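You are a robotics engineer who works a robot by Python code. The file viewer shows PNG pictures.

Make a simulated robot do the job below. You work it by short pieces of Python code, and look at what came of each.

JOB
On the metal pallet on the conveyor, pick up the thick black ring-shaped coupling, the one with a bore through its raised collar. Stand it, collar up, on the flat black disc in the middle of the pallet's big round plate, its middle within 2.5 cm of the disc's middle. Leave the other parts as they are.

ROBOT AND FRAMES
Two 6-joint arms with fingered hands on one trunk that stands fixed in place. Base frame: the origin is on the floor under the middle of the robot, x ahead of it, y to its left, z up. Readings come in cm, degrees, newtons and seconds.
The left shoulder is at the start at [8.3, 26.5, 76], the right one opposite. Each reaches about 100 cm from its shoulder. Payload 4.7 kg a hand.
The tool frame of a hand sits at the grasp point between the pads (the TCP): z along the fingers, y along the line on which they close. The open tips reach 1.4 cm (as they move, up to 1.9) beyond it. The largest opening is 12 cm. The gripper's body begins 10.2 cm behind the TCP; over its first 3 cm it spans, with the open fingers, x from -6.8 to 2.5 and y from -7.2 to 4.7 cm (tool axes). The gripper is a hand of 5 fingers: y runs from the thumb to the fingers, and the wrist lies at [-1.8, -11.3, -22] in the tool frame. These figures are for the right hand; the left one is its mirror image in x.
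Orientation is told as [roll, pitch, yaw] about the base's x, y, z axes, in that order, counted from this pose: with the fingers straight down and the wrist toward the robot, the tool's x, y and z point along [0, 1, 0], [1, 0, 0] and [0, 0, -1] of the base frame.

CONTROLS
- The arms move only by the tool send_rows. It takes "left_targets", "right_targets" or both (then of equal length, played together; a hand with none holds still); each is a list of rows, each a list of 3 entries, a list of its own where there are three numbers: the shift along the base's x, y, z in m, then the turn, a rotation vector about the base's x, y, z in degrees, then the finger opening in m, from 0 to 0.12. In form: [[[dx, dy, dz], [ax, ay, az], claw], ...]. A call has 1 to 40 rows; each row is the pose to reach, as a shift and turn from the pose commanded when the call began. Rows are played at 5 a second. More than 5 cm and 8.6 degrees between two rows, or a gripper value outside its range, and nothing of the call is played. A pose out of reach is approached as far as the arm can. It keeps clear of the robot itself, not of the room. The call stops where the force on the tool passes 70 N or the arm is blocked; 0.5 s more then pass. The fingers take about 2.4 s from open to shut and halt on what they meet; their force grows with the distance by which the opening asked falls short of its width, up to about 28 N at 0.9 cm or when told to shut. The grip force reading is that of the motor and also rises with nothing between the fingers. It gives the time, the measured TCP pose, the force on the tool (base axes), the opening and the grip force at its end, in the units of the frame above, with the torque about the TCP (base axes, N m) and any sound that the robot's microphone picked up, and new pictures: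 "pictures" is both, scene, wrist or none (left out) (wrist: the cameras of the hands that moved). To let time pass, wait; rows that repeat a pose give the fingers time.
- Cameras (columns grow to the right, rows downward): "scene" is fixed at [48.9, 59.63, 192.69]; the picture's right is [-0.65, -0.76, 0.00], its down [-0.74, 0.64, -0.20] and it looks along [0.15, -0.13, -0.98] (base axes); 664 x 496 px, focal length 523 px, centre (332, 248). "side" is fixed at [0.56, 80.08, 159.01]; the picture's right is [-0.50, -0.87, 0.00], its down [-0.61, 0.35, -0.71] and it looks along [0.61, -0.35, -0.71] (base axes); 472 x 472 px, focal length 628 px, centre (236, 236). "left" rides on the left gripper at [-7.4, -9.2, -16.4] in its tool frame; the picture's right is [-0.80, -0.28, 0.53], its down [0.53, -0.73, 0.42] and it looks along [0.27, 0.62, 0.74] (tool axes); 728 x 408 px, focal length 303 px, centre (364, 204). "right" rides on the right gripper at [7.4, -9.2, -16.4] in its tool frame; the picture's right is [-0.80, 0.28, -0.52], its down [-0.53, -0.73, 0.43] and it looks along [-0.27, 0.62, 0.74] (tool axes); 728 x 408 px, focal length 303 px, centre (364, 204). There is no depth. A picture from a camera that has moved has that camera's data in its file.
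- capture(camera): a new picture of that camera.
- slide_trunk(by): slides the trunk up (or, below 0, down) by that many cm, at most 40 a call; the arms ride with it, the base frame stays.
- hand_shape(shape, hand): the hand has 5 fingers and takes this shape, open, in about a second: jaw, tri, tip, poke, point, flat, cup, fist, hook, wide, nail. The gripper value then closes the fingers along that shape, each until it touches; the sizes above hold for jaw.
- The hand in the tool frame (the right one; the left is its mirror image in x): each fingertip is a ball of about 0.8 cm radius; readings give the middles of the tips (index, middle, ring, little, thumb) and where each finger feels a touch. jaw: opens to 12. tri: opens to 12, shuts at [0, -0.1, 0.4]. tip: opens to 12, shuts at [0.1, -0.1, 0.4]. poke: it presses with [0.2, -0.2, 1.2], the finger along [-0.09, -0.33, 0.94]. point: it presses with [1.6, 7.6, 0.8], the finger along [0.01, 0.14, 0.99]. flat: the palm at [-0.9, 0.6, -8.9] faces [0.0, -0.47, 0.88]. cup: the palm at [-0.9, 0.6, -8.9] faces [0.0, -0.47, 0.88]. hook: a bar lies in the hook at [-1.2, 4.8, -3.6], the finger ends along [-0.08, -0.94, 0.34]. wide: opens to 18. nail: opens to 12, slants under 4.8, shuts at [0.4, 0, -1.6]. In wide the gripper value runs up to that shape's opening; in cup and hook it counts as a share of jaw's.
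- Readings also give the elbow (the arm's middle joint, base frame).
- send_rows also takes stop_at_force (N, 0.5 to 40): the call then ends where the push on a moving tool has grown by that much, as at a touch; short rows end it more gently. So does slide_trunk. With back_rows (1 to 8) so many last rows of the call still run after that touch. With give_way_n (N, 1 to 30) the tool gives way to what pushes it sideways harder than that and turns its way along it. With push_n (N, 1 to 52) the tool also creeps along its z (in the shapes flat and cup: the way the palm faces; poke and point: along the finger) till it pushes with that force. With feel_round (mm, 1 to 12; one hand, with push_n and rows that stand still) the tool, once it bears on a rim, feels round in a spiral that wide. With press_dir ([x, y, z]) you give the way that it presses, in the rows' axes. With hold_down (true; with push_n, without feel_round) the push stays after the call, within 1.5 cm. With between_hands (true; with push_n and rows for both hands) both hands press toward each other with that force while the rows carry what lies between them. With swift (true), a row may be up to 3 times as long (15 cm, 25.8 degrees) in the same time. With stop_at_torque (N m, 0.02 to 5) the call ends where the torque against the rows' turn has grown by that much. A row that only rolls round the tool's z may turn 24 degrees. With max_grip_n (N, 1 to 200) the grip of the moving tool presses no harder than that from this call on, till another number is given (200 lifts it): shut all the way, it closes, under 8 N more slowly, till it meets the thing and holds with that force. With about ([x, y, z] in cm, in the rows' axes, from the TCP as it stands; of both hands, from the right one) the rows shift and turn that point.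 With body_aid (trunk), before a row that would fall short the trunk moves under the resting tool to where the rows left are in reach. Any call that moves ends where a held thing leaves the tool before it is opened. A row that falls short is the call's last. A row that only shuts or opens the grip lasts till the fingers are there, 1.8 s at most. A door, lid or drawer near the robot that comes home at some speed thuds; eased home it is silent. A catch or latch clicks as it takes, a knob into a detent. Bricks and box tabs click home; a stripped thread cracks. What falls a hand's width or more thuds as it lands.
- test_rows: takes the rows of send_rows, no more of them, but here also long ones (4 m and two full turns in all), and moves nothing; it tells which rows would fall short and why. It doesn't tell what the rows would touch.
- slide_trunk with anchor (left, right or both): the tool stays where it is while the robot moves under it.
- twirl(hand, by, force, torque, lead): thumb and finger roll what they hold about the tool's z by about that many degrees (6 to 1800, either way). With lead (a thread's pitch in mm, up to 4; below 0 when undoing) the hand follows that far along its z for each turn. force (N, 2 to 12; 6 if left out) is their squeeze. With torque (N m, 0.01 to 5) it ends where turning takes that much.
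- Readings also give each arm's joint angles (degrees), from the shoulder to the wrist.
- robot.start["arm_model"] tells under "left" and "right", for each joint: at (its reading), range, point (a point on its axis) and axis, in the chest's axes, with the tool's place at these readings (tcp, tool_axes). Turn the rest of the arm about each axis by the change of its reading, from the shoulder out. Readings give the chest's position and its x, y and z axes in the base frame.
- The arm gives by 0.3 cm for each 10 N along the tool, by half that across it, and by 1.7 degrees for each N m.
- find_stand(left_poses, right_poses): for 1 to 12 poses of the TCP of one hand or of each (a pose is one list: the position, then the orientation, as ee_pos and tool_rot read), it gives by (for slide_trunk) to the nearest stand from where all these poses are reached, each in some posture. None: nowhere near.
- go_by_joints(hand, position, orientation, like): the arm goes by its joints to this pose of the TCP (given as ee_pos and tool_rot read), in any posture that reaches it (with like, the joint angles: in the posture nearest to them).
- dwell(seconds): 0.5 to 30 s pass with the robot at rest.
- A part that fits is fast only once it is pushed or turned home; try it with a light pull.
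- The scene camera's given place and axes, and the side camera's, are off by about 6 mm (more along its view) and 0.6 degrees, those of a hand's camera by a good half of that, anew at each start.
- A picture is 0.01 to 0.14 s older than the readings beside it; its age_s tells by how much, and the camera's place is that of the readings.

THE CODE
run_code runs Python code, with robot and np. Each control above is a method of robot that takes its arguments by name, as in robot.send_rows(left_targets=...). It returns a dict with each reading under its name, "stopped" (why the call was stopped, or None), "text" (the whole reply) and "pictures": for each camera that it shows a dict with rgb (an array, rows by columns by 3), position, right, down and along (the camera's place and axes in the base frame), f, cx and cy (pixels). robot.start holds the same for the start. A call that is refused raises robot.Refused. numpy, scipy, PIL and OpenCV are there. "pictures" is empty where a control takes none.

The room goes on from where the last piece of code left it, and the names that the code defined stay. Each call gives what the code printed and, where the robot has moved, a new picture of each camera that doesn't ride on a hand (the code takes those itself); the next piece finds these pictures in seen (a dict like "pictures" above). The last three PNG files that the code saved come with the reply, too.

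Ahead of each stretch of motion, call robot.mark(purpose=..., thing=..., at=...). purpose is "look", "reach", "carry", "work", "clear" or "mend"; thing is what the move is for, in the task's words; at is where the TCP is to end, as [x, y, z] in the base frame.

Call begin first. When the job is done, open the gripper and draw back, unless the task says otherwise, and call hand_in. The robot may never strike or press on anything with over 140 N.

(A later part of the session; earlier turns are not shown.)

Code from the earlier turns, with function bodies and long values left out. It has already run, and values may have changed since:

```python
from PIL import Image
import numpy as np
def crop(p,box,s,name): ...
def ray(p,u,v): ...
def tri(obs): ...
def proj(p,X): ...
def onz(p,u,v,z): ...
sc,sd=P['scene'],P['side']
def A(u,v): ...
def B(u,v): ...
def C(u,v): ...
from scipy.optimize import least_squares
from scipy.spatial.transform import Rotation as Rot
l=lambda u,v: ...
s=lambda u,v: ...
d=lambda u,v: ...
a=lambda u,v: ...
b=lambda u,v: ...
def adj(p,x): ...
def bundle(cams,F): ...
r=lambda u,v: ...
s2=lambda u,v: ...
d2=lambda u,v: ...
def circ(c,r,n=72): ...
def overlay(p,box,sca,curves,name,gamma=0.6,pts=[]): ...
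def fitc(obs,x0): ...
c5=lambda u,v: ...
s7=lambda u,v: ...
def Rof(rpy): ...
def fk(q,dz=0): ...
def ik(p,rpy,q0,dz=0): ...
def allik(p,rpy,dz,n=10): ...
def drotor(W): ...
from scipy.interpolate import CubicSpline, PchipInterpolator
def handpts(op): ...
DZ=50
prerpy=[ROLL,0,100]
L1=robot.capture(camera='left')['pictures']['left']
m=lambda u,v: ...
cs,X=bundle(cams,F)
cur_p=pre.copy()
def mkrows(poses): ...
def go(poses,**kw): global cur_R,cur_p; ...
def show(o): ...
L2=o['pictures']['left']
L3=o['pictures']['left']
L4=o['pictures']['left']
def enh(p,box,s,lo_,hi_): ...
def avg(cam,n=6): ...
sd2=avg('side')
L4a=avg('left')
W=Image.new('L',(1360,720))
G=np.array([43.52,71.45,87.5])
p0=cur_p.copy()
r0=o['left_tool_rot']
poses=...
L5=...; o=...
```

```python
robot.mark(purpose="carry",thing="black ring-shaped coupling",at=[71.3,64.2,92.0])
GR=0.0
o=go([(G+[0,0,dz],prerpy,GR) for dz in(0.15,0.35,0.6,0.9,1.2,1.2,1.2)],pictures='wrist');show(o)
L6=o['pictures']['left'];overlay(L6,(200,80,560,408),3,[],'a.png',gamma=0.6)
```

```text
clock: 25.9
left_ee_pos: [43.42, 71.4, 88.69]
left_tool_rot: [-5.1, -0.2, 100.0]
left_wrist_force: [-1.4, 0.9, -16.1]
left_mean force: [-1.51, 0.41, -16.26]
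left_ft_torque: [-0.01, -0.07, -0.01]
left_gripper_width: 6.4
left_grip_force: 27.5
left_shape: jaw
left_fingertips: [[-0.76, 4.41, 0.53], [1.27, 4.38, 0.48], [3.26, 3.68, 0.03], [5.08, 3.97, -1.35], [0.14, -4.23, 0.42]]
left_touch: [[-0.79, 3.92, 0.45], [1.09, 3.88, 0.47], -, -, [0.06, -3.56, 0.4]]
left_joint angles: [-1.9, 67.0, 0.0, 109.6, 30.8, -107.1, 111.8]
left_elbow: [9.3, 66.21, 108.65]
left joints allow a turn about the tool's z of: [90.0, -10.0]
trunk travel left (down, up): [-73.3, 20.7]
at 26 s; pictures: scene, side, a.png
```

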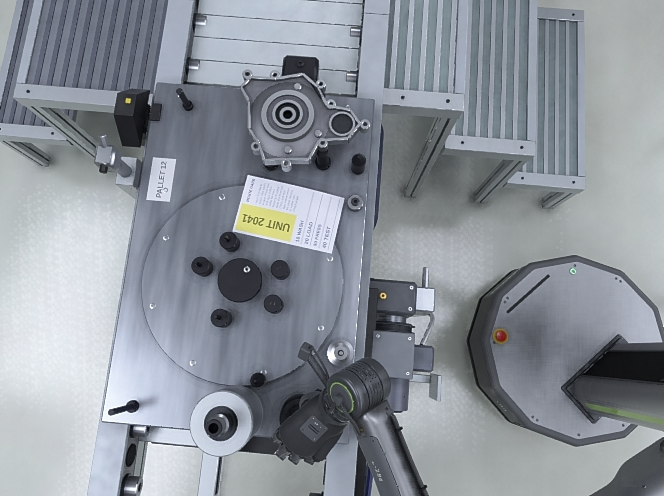

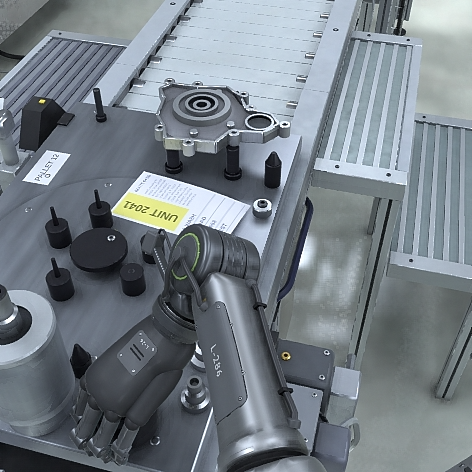

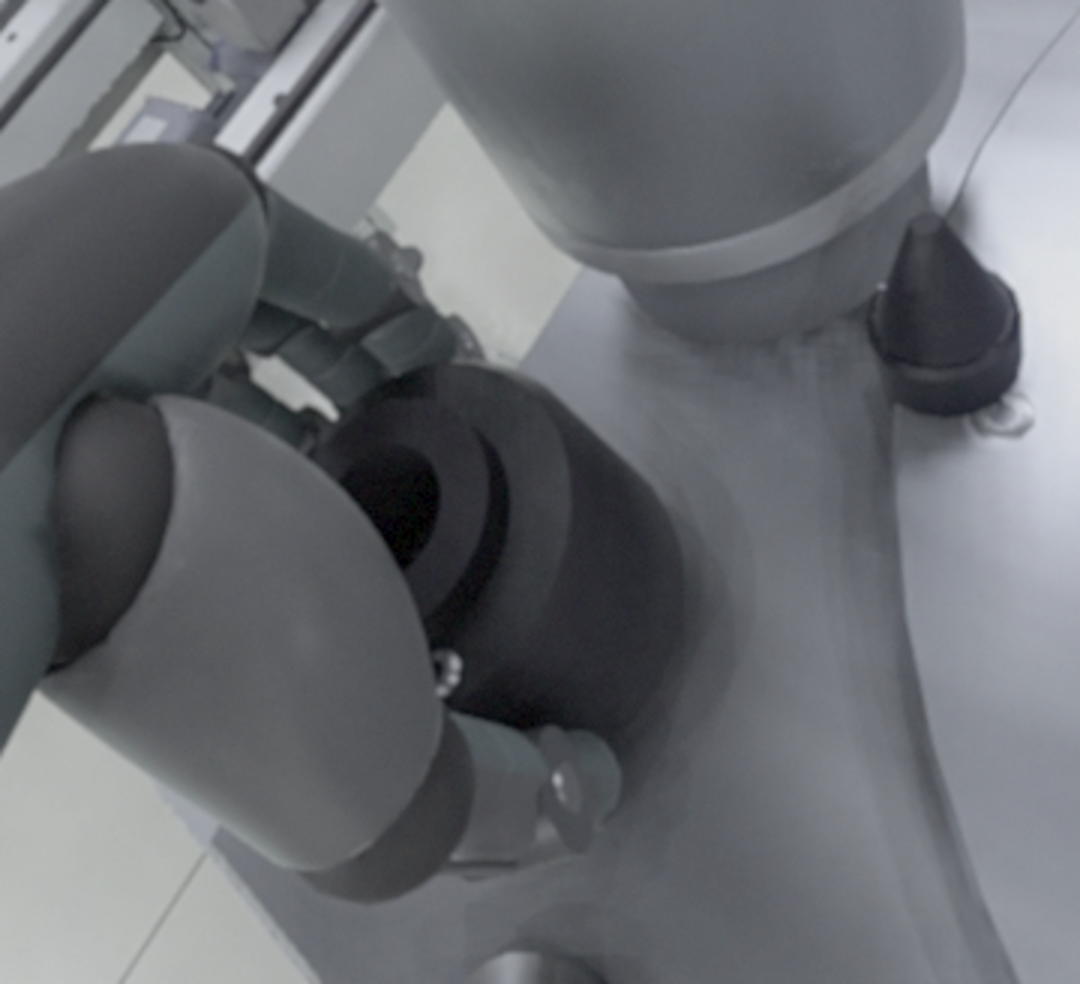

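```python
L6a=avg('left')
print(L5['position'],L6a['position'])
overlay(L5,(290,185,440,335),7,[],'a.png',gamma=0.45)
overlay(L6a,(290,185,440,335),7,[],'b.png',gamma=0.45)
```

```text
[ 50.78  63.09 104.54] [ 50.8   63.46 105.68]
at 26 s; pictures: a.png, b.png
```

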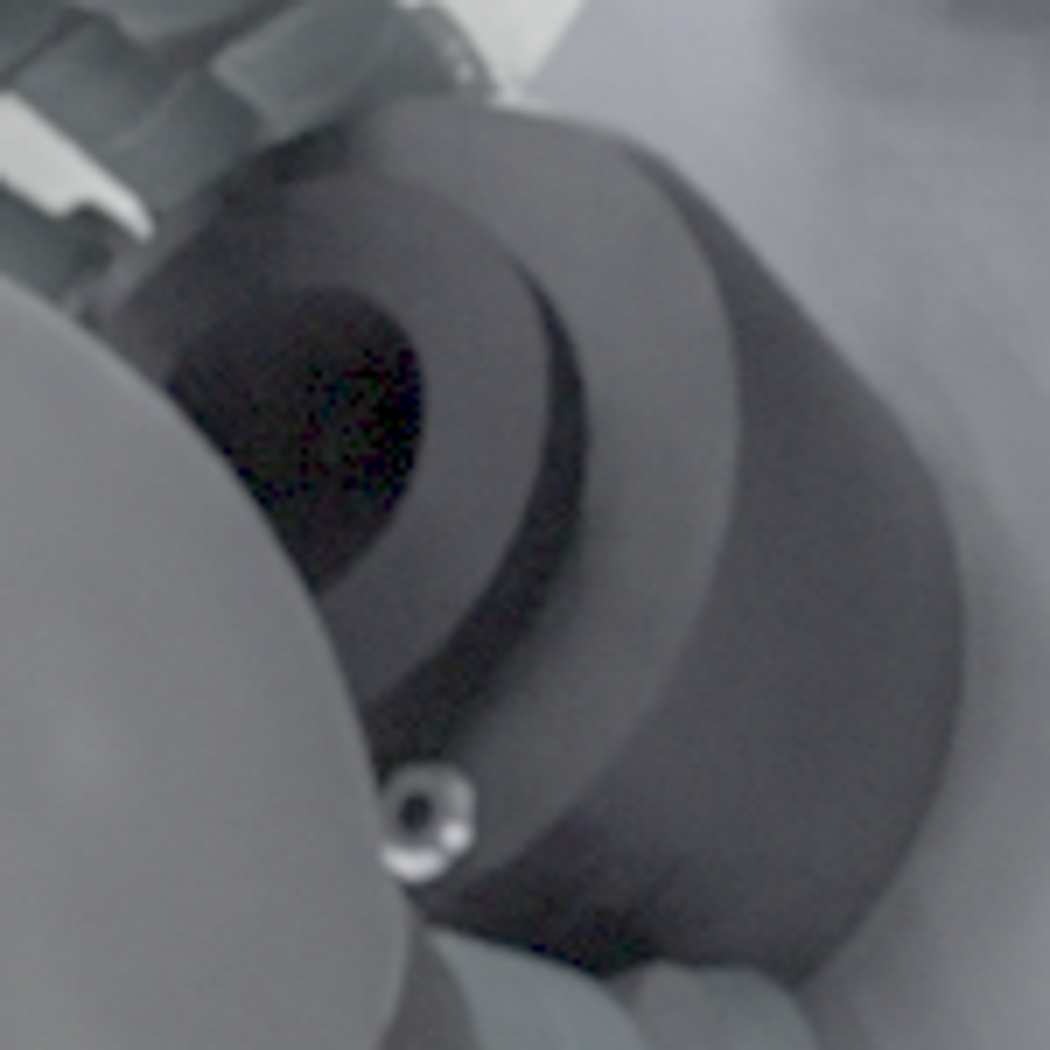

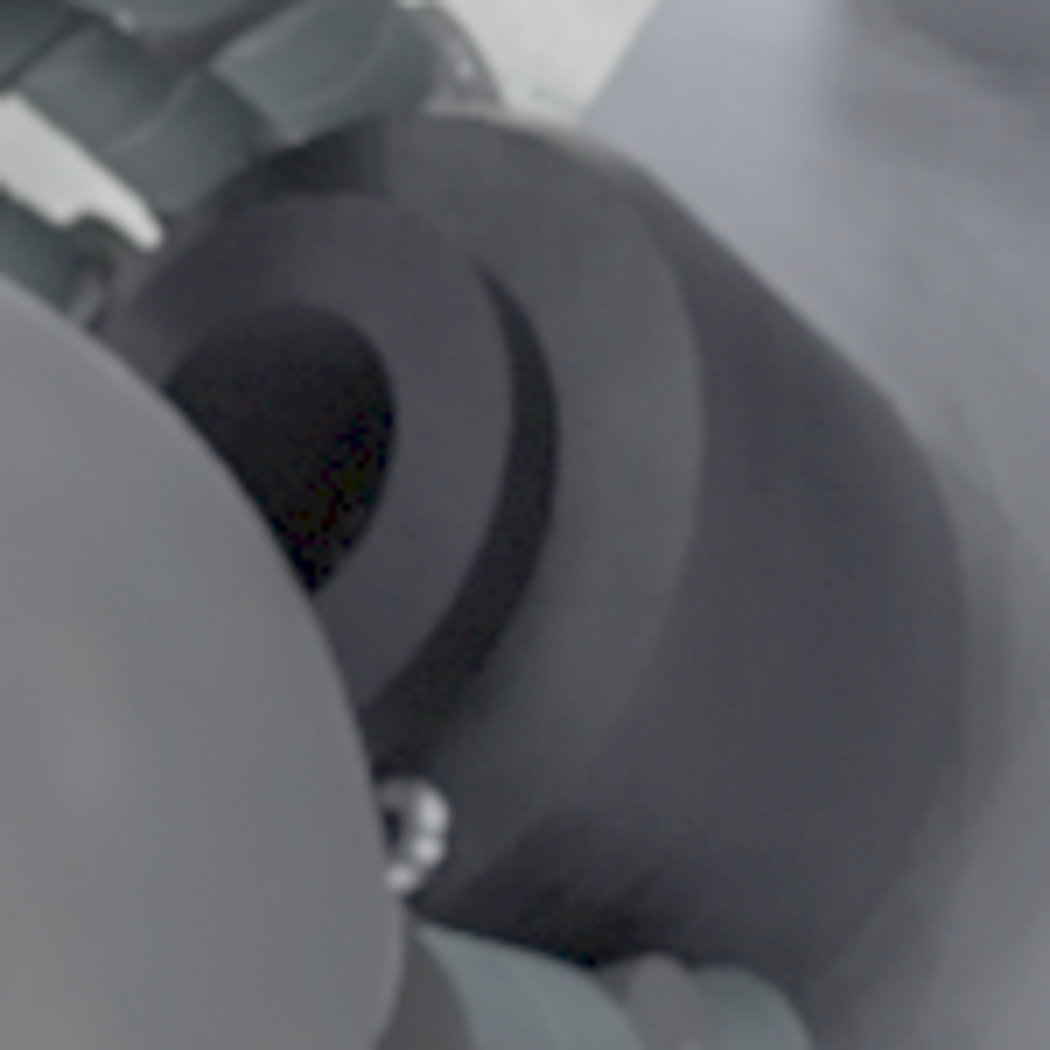

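```python
def ring(x,h,r,n=720):
    R=Rot.from_rotvec(np.radians([x[3],x[4],0])).as_matrix()
    return x[:3]+circ([0,0,h],r,n)@R.T
def projN(p,Xs):
    dd=Xs-p['position'];z=dd@p['along'];return np.c_[p['cx']+p['f']*(dd@p['right'])/z,p['cy']+p['f']*(dd@p['down'])/z]
RINGS={'bore':(5.85,1.35),'collar':(5.85,2.35),'top':(5.1,3.62),'bot':(0.1,3.75)}
def fitpose(p,obs,x0,box=(290,185),s=7):
    def res(x):
        r_=[]
        for k,pts in obs.items():
            q=projN(p,ring(x,*RINGS[k],n=3000))
            for u,v in pts:r_.append(np.linalg.norm(q-[box[0]+u/s,box[1]+v/s],axis=1).min())
        return r_
    o_=least_squares(res,x0,diff_step=None,x_scale=[1,1,1,10,10],jac='3-point');return o_.x,np.sqrt(np.mean(o_.fun**2))
ob5={'bore':[(330,287),(400,320),(424,410),(395,505),(320,592),(230,325),(175,380)],'collar':[(360,170),(470,210),(535,300),(548,400),(510,540),(440,645),(370,705)],'top':[(430,95),(610,150),(700,240),(740,400),(715,570),(650,720),(560,820),(150,255)],'bot':[(940,490),(964,630),(940,780),(880,895),(810,970)]}
ob6={'bore':[(300,305),(370,340),(395,420),(370,520),(315,592),(215,335),(165,385)],'collar':[(330,190),(440,225),(500,320),(512,410),(480,550),(425,645),(365,710)],'top':[(430,115),(570,160),(665,255),(703,400),(680,590),(625,725),(300,145),(160,245)],'bot':[(930,465),(965,620),(945,770),(900,880),(840,960)]}
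x5,e5=fitpose(L5,ob5,np.array([43,71.3,85.5,0,0.]));x6,e6=fitpose(L6a,ob6,np.array([43,71.3,86.6,0,-3.]))
print(x5.round(2),e5);print(x6.round(2),e6)
overlay(L6a,(290,185,440,335),7,[ring(x6,*v,n=90) for v in RINGS.values()],'a.png',gamma=0.45)
```

```text
[43.17 71.12 85.63 -0.13 -0.93] 0.7531589336142677
[43.25 71.31 86.77 -0.6  -3.82] 0.8195394448318524
at 26 s; pictures: a.png
```

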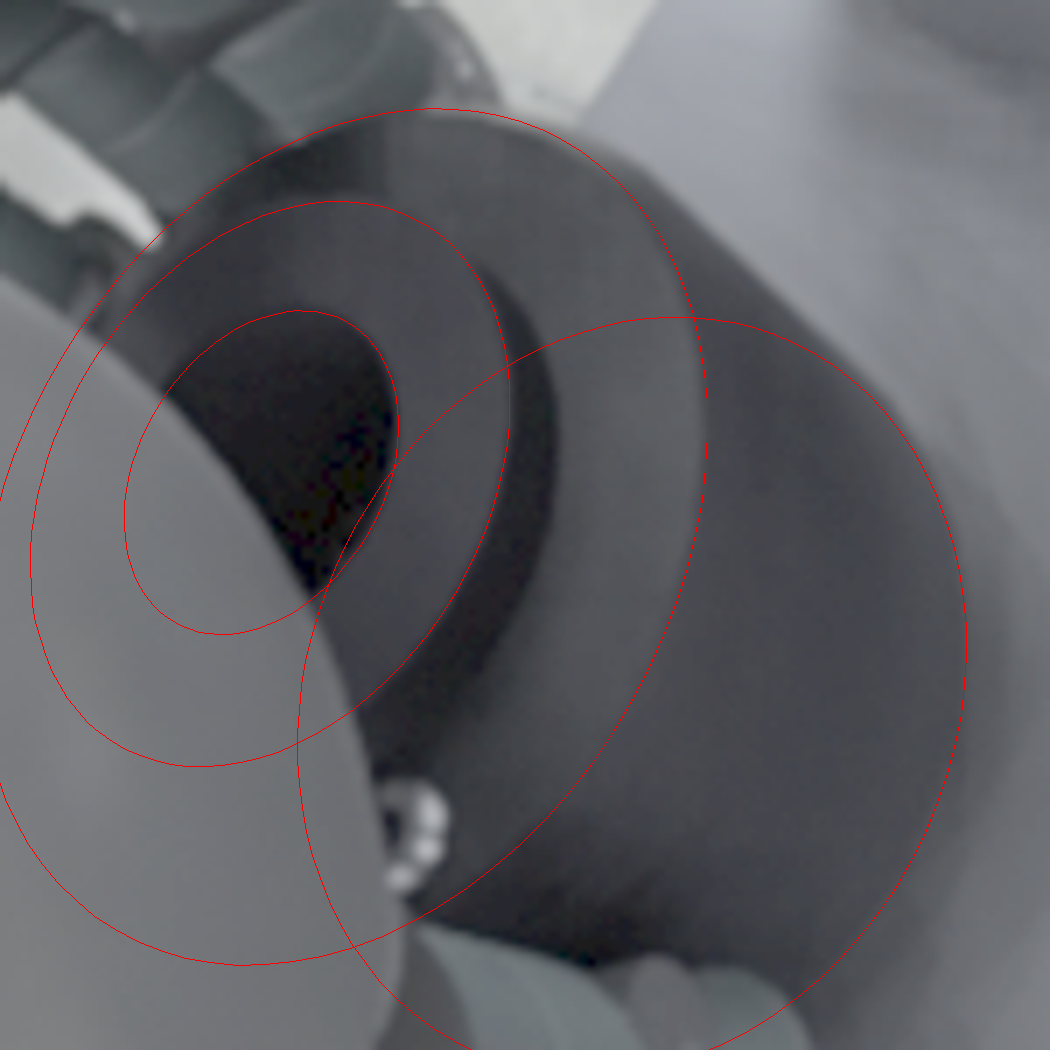

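```python
poses=[(G+[dx,0,dz],[rl,0,100],GR) for dx,dz,rl in((-.15,1.4,-4.2),(-.3,1.7,-3.3),(-.4,2.1,-2.5),(-.4,2.6,-2),(-.4,3.1,-2),(-.4,3.6,-2),(-.4,4.1,-2),(-.4,4.6,-2),(-.4,5.0,-2),(-.4,5.2,-2))]
o=go(poses,pictures='wrist');show(o)
L7=o['pictures']['left'];overlay(L7,(290,185,440,335),7,[],'a.png',gamma=0.45);overlay(L7,(200,80,560,408),3,[],'b.png',gamma=0.6)
```

```text
clock: 28.9
left_ee_pos: [42.93, 71.28, 92.76]
left_tool_rot: [-2.0, 0.2, 100.0]
left_wrist_force: [0.0, 0.6, -15.8]
left_ft_torque: [-0.01, -0.04, 0.0]
left_gripper_width: 6.38
left_grip_force: 28.2
left_shape: jaw
left_fingertips: [[-0.76, 4.41, 0.53], [1.27, 4.38, 0.48], [3.26, 3.68, 0.03], [5.08, 3.97, -1.35], [0.03, -4.32, 0.4]]
left_touch: [[-0.73, 3.9, 0.47], [1.12, 3.9, 0.46], -, -, [-0.02, -3.57, 0.39]]
left_joint angles: [0.1, 72.3, 0.0, 110.6, 38.2, -110.8, 111.9]
left_elbow: [10.08, 67.39, 112.57]
left joints allow a turn about the tool's z of: [60.0, 0.0]
trunk travel left (down, up): [-73.3, 20.7]
at 29 s; pictures: scene, side, a.png, b.png
```

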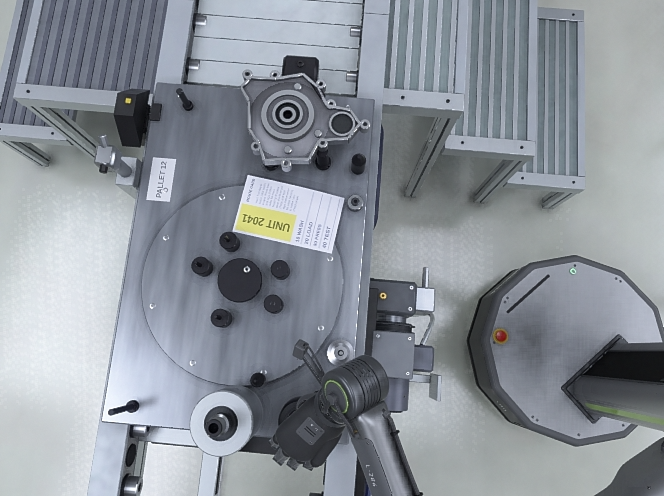

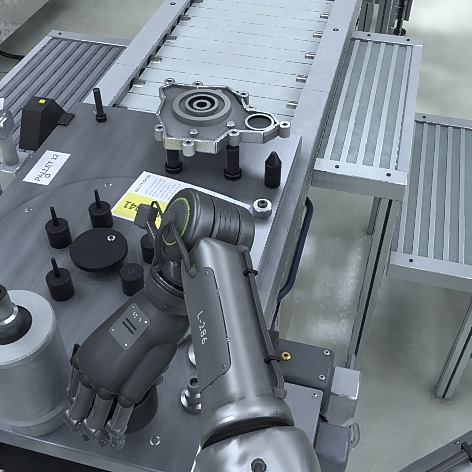

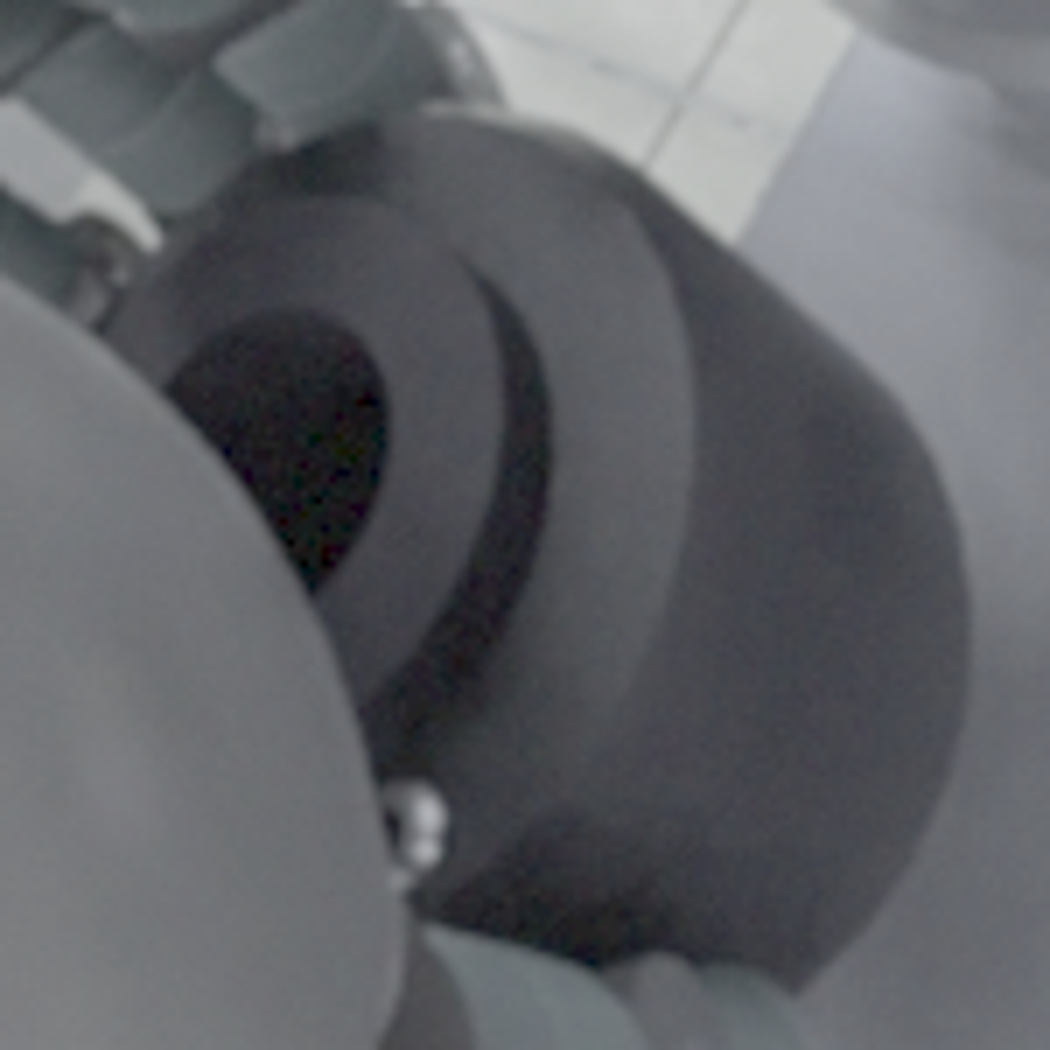

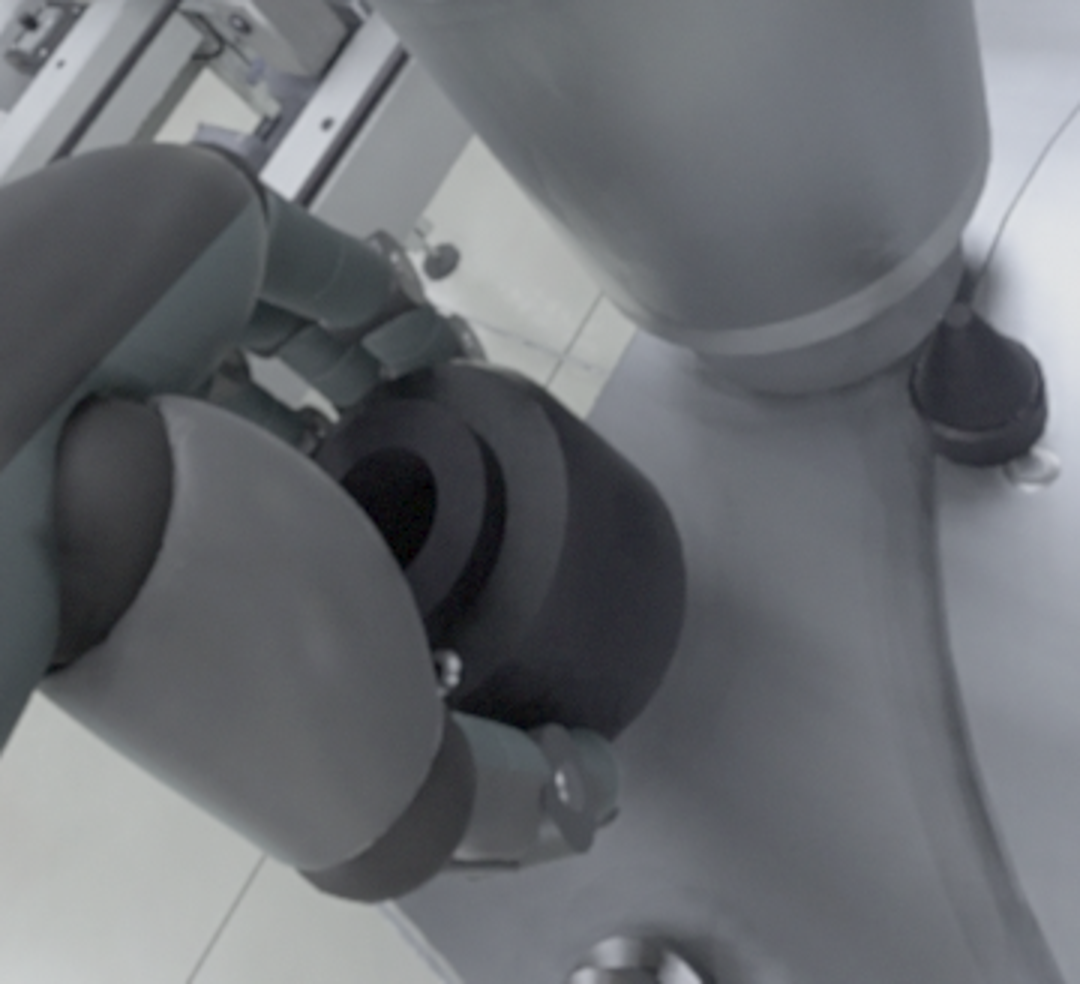

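```python
print(fitc([s7(335,490),s7(487,337),s7(385,372),s7(380,600),s7(485,640),s7(640,485),c5(251,400),c5(400,289),c5(537,375),c5(385,494),c5(300,322),c5(490,455)],[71,64,90,4])[0])
Wp=np.array([[*cur_p,100],[43.15,71.1,95.6,98],[43.7,69.0,97.8,91],[46.5,65.9,98.4,77],[51.5,64.2,98.4,61],[58,63.8,98.4,51],[65,64.0,98.2,48],[69.6,64.3,97.4,48],[71.0,64.35,95.6,48]])
sarc=np.r_[0,np.cumsum(np.linalg.norm(np.diff(Wp*[1,1,1,0.2],axis=0),axis=1))]
sp=PchipInterpolator(sarc,Wp)
N=24;tt=np.arange(1,N+1)/N;ss=sarc[-1]*(0.8*(0.5-0.5*np.cos(np.pi*tt))+0.2*tt)
poses=[(w[:3],[-2,0,w[3]],GR) for w in sp(ss)]
q=np.array(o['left_joint angles'])
for p,rpy,_ in poses:
    q,e=ik(p,rpy,q,DZ);print(p.round(1),round(rpy[2]),q.round(0),round(e,1),'rotor',round(drotor(p+handpts(7.4)@Rof(rpy).T),1))
print(robot.test_rows(left_targets=mkrows(poses))['text'])
```

```text
[70.89 64.55 89.69  4.38]
[43.1 71.4 93.2] 100 [   1.   72.    0.  109.   38. -111.  110.] 0.0 rotor 2.6
[43.1 71.4 94. ] 100 [   1.   73.    0.  110.   39. -111.  111.] 0.0 rotor 2.6
[43.1 71.2 94.9] 99 [   1.   74.    0.  110.   40. -110.  111.] 0.0 rotor 2.6
[43.2 71.  95.9] 98 [   1.   76.    0.  111.   42. -110.  111.] 0.0 rotor 2.7
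[43.4 70.1 97. ] 95 [   1.   78.    0.  113.   44. -109.  111.] 0.0 rotor 3.0
[43.7 69.  97.8] 91 [   1.   79.    0.  115.   45. -108.  109.] 0.0 rotor 3.2
[44.5 67.7 98.1] 86 [   1.   79.    0.  117.   44. -107.  106.] 0.0 rotor 3.5
[45.7 66.5 98.4] 80 [   2.   77.    0.  118.   43. -106.  101.] 0.0 rotor 4.1
[47.2 65.5 98.4] 74 [   4.   76.    0.  118.   42. -104.   96.] 0.0 rotor 4.7
[48.9 64.8 98.4] 68 [   5.   75.    0.  117.   41. -101.   89.] 0.0 rotor 4.6
[50.9 64.3 98.4] 62 [  7.  73.   0. 116.  40. -99.  83.] 0.0 rotor 3.8
[53.  64.1 98.4] 58 [ 10.  70.   0. 113.  39. -97.  76.] 0.0 rotor 3.3
[55.2 63.9 98.4] 54 [ 13.  68.   0. 110.  38. -96.  70.] 0.0 rotor 3.8
[57.4 63.8 98.4] 51 [ 16.  65.   0. 107.  36. -96.  65.] 0.0 rotor 4.9
[59.6 63.8 98.4] 50 [ 19.  62.   0. 103.  34. -95.  61.] 0.0 rotor 6.2
[61.7 63.9 98.3] 49 [ 22.  60.   0. 100.  32. -95.  57.] 0.0 rotor 7.4
[63.7 63.9 98.3] 48 [ 25.  58.   0.  96.  31. -94.  54.] 0.0 rotor 8.7
[65.6 64.  98.2] 48 [ 27.  56.   0.  92.  28. -94.  51.] 0.0 rotor 10.1
[67.3 64.1 98. ] 48 [ 30.  54.   0.  89.  26. -93.  49.] 0.0 rotor 11.3
[68.7 64.2 97.7] 48 [ 32.  52.   0.  86.  25. -92.  47.] 0.0 rotor 12.1
[69.7 64.3 97.3] 48 [ 33.  51.   0.  83.  24. -91.  46.] 0.0 rotor 12.7
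[70.4 64.3 96.7] 48 [ 33.  50.   0.  82.  23. -90.  46.] 0.0 rotor 13.1
[70.8 64.3 96. ] 48 [ 34.  50.   0.  81.  22. -89.  45.] 0.0 rotor 13.4
[71.  64.4 95.6] 48 [ 34.  49.   0.  80.  22. -89.  45.] 0.0 rotor 13.6
every row is in reach
left fingertips at the last pose, as now bent (base frame): [[74.4, 67.1, 95.2], [72.9, 68.4, 95.1], [70.9, 69.2, 95.5], [69.8, 70.7, 96.9], [68.0, 61.1, 95.3]]
at 29 s; pictures: scene, side
```

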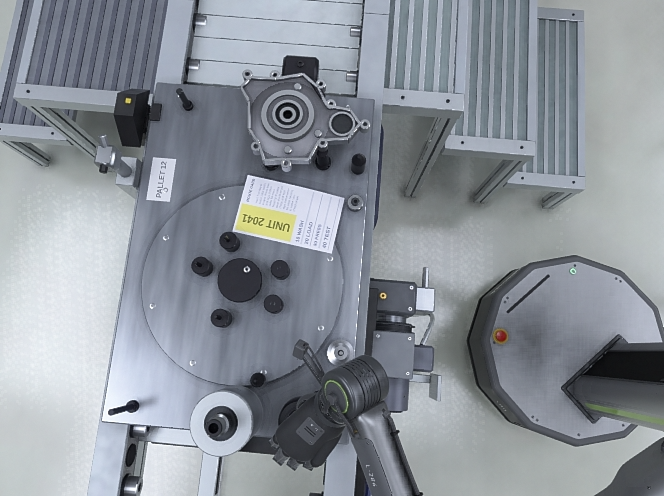

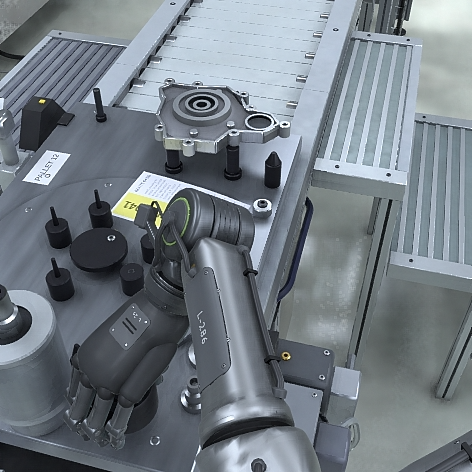

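```python
robot.mark(purpose="carry",thing="black ring-shaped coupling",at=[71.0,64.35,91.7])
o=go(poses,pictures='wrist');show(o)
L8=o['pictures']['left'];overlay(L8,(290,185,440,335),7,[],'a.png',gamma=0.45)
overlay(L8,(250,100,610,408),3,[circ([70.89,64.55,89.7],4.38)],'b.png',gamma=0.6,pts=[X[k] for k in('pinA','pinB','pinC','postD','postE','discscrew')])
```

```text
clock: 34.2
left_ee_pos: [70.88, 64.26, 95.61]
left_tool_rot: [-2.0, 0.2, 48.0]
left_wrist_force: [0.2, 0.4, -15.4]
left_ft_torque: [-0.03, -0.02, 0.01]
left_gripper_width: 6.36
left_grip_force: 28.0
left_shape: jaw
left_fingertips: [[-0.79, 4.38, 0.55], [1.27, 4.38, 0.48], [3.26, 3.68, 0.03], [5.08, 3.97, -1.35], [0.03, -4.2, 0.39]]
left_touch: [[-0.7, 3.91, 0.54], [1.05, 3.9, 0.48], -, -, [0.05, -3.63, 0.42]]
left_joint angles: [33.1, 49.7, 0.0, 82.3, 22.2, -90.3, 46.1]
left_elbow: [30.54, 56.82, 105.51]
left joints allow a turn about the tool's z of: [100.0, -90.0]
trunk travel left (down, up): [-73.3, 20.7]
at 34 s; pictures: scene, side, a.png, b.png
```

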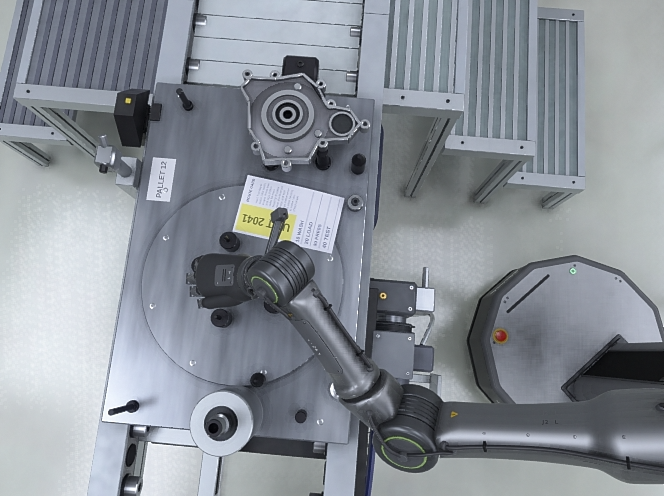

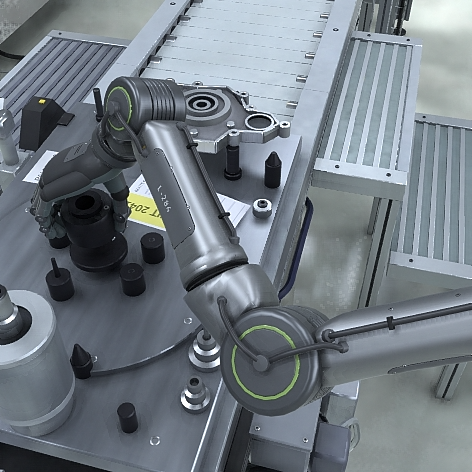

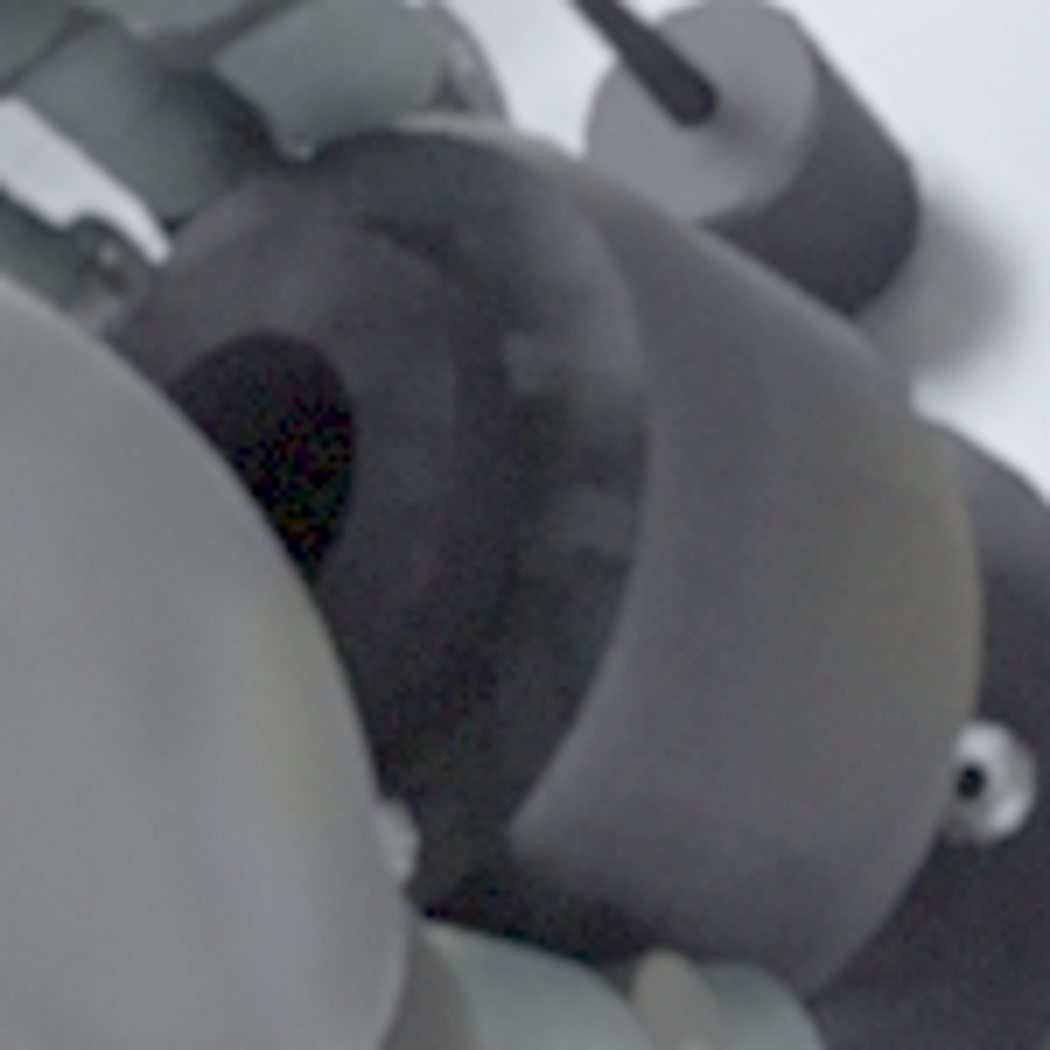

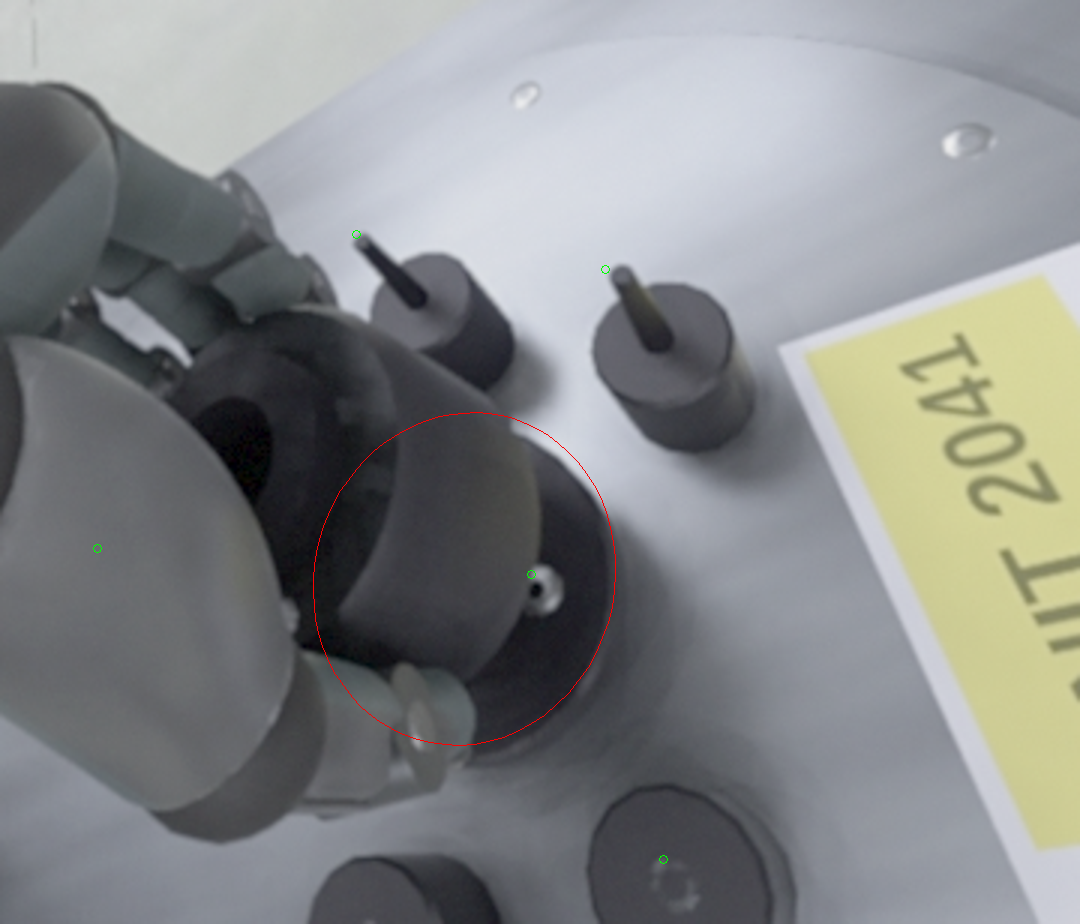

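```python
ob8={'bore':[(270,333),(335,365),(355,440),(345,520),(320,585),(205,355),(170,390)],'collar':[(340,222),(420,270),(458,400),(250,225)],'top':[(420,128),(540,170),(620,280),(648,430),(630,590),(580,720),(515,825),(300,155),(165,255)],'bot':[(940,450),(980,600),(960,760),(905,890),(825,985)]}
x8,e8=fitpose(L8,ob8,np.array([70.8,64.4,93.6,3,-3.]));print(x8.round(2),e8)
sd3=avg('side');sdA=dict(cs['sd']);sdA['rgb']=sd3['rgb']
overlay(sdA,(40,170,150,290),8,[ring(x8,*v,n=90) for v in RINGS.values()]+[circ([70.89,64.55,89.7],4.38)],'a.png',gamma=0.5)
overlay(L8,(290,185,440,335),7,[ring(x8,*v,n=90) for v in RINGS.values()],'b.png',gamma=0.45)
L8a=avg('left');overlay(L8a,(390,230,480,370),7,[],'c.png',gamma=0.5)
print('disc screw by hand cam',onz(L8,250+537/3,100+589/3,90.0).round(2), 'postD',onz(L8,250+676/3,100+886/3,90.8).round(2))
print([onz(L8,250+u/3,100+v/3,89.7).round(2) for u,v in((520,434),(585,490),(608,570),(590,660),(540,725),(480,752))])
```

```text
[70.79 64.15 93.7  -6.81 -3.78] 0.6061475290088821
disc screw by hand cam [71.21 62.   90.  ] postD [66.95 56.85 90.8 ]
[array([74.92, 64.19, 89.7 ]), array([74.03, 61.89, 89.7 ]), array([72.34, 60.62, 89.7 ]), array([70.2 , 60.28, 89.7 ]), array([68.34, 60.84, 89.7 ]), array([67.12, 61.96, 89.7 ])]
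at 34 s; pictures: a.png, b.png, c.png
```

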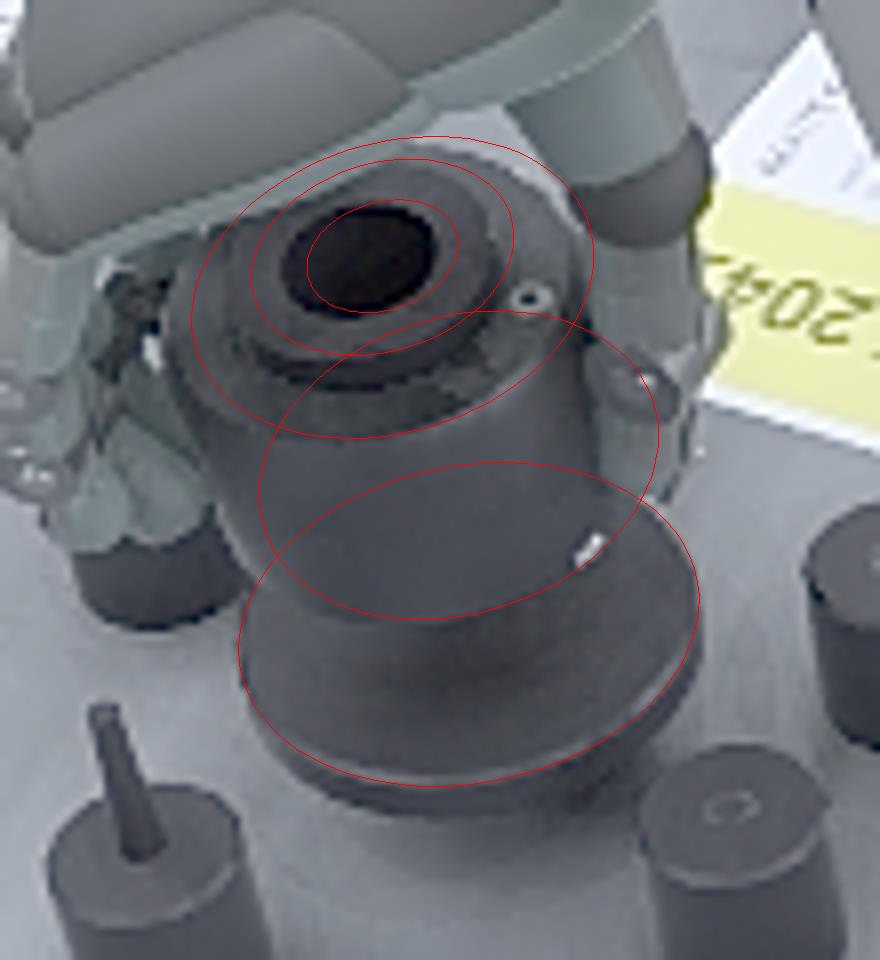

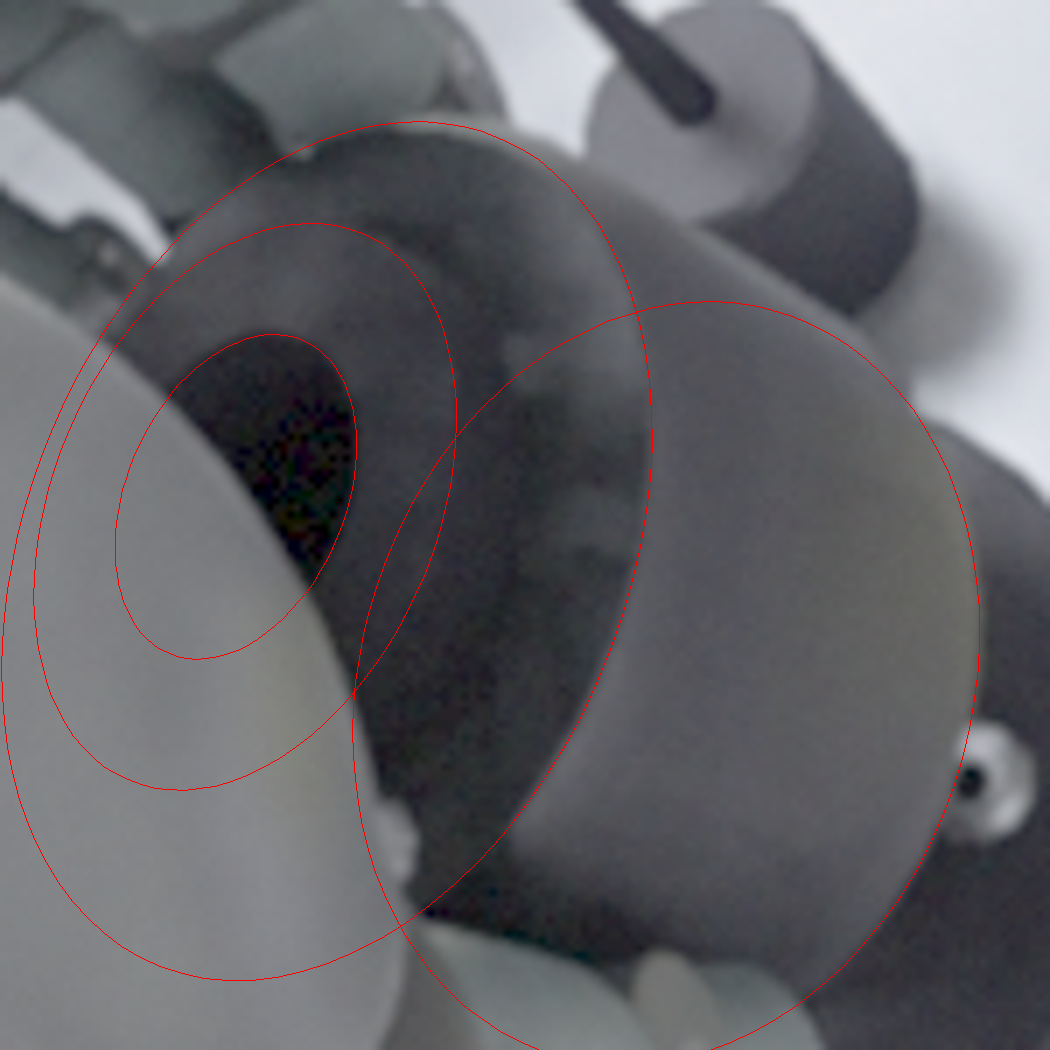

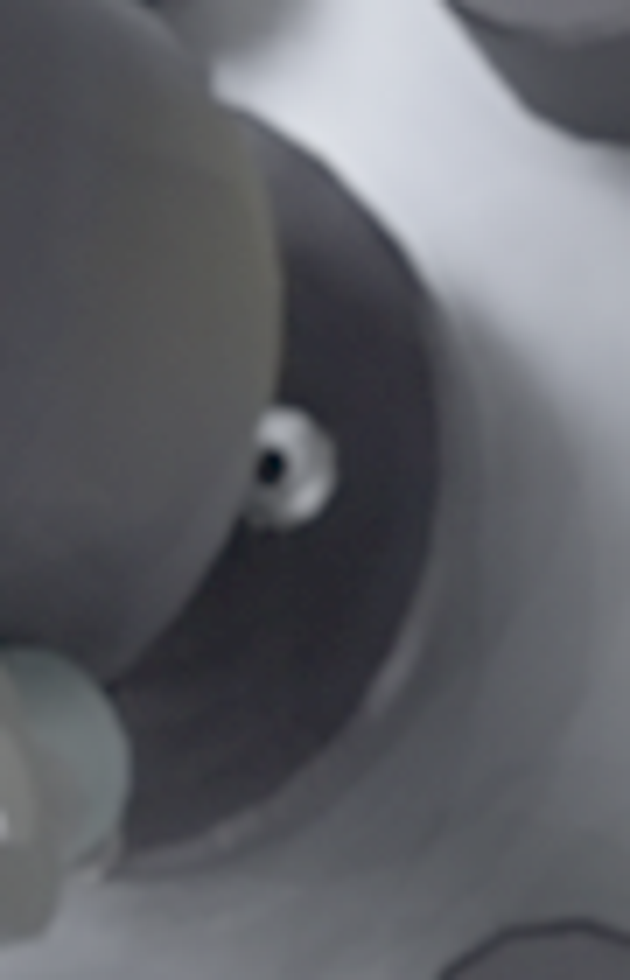

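```python
robot.mark(purpose="carry",thing="black ring-shaped coupling",at=[71.0,64.35,91.5])
zs=[95.1,94.6,94.1,93.6,93.1,92.7,92.4,92.2,92.0,91.8,91.6,91.4,91.2,91.0,90.8]
rl=[-0.8,0.6,2,3.3,4.2,4.5]+[4.5]*9
poses=[([71.0,64.35,z],[r_,-(r_+2)/6.5*1.0,48],GR) for z,r_ in zip(zs,rl)]
o=go(poses,stop_at_force=10,pictures='wrist');show(o)
L9=o['pictures']['left'];overlay(L9,(250,100,610,408),3,[],'b.png',gamma=0.6)
sd4=avg('side',4);sdA['rgb']=sd4['rgb']
xs=np.array([70.89,64.55,89.7,0,0])
overlay(sdA,(40,170,150,290),8,[ring(xs,*v,n=90) for v in RINGS.values()],'a.png',gamma=0.5)
```

```text
clock: 37.5
left_ee_pos: [70.89, 64.12, 92.07]
left_tool_rot: [4.2, -0.9, 48.1]
left_wrist_force: [0.6, 0.0, -10.2]
left_ft_torque: [-0.08, 0.0, 0.04]
left_gripper_width: 6.36
left_grip_force: 27.6
left_shape: jaw
left_fingertips: [[-0.79, 4.38, 0.55], [1.28, 4.5, 0.38], [3.26, 3.68, 0.03], [5.08, 3.97, -1.35], [0.26, -4.13, 0.39]]
left_touch: [[-0.69, 3.95, 0.49], [0.93, 3.92, 0.38], -, -, [0.05, -3.64, 0.37]]
left_joint angles: [33.1, 44.9, 0.0, 79.8, 13.1, -90.3, 42.4]
left_elbow: [31.6, 54.29, 103.02]
left joints allow a turn about the tool's z of: [100.0, -80.0]
trunk travel left (down, up): [-73.3, 20.7]
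stopped in row 14 (left hand): the force on the tool changed by as much as was asked; the commanded pose now lies on the row's line, as far along as the tool got
at 37 s; pictures: scene, side, b.png, a.png
```

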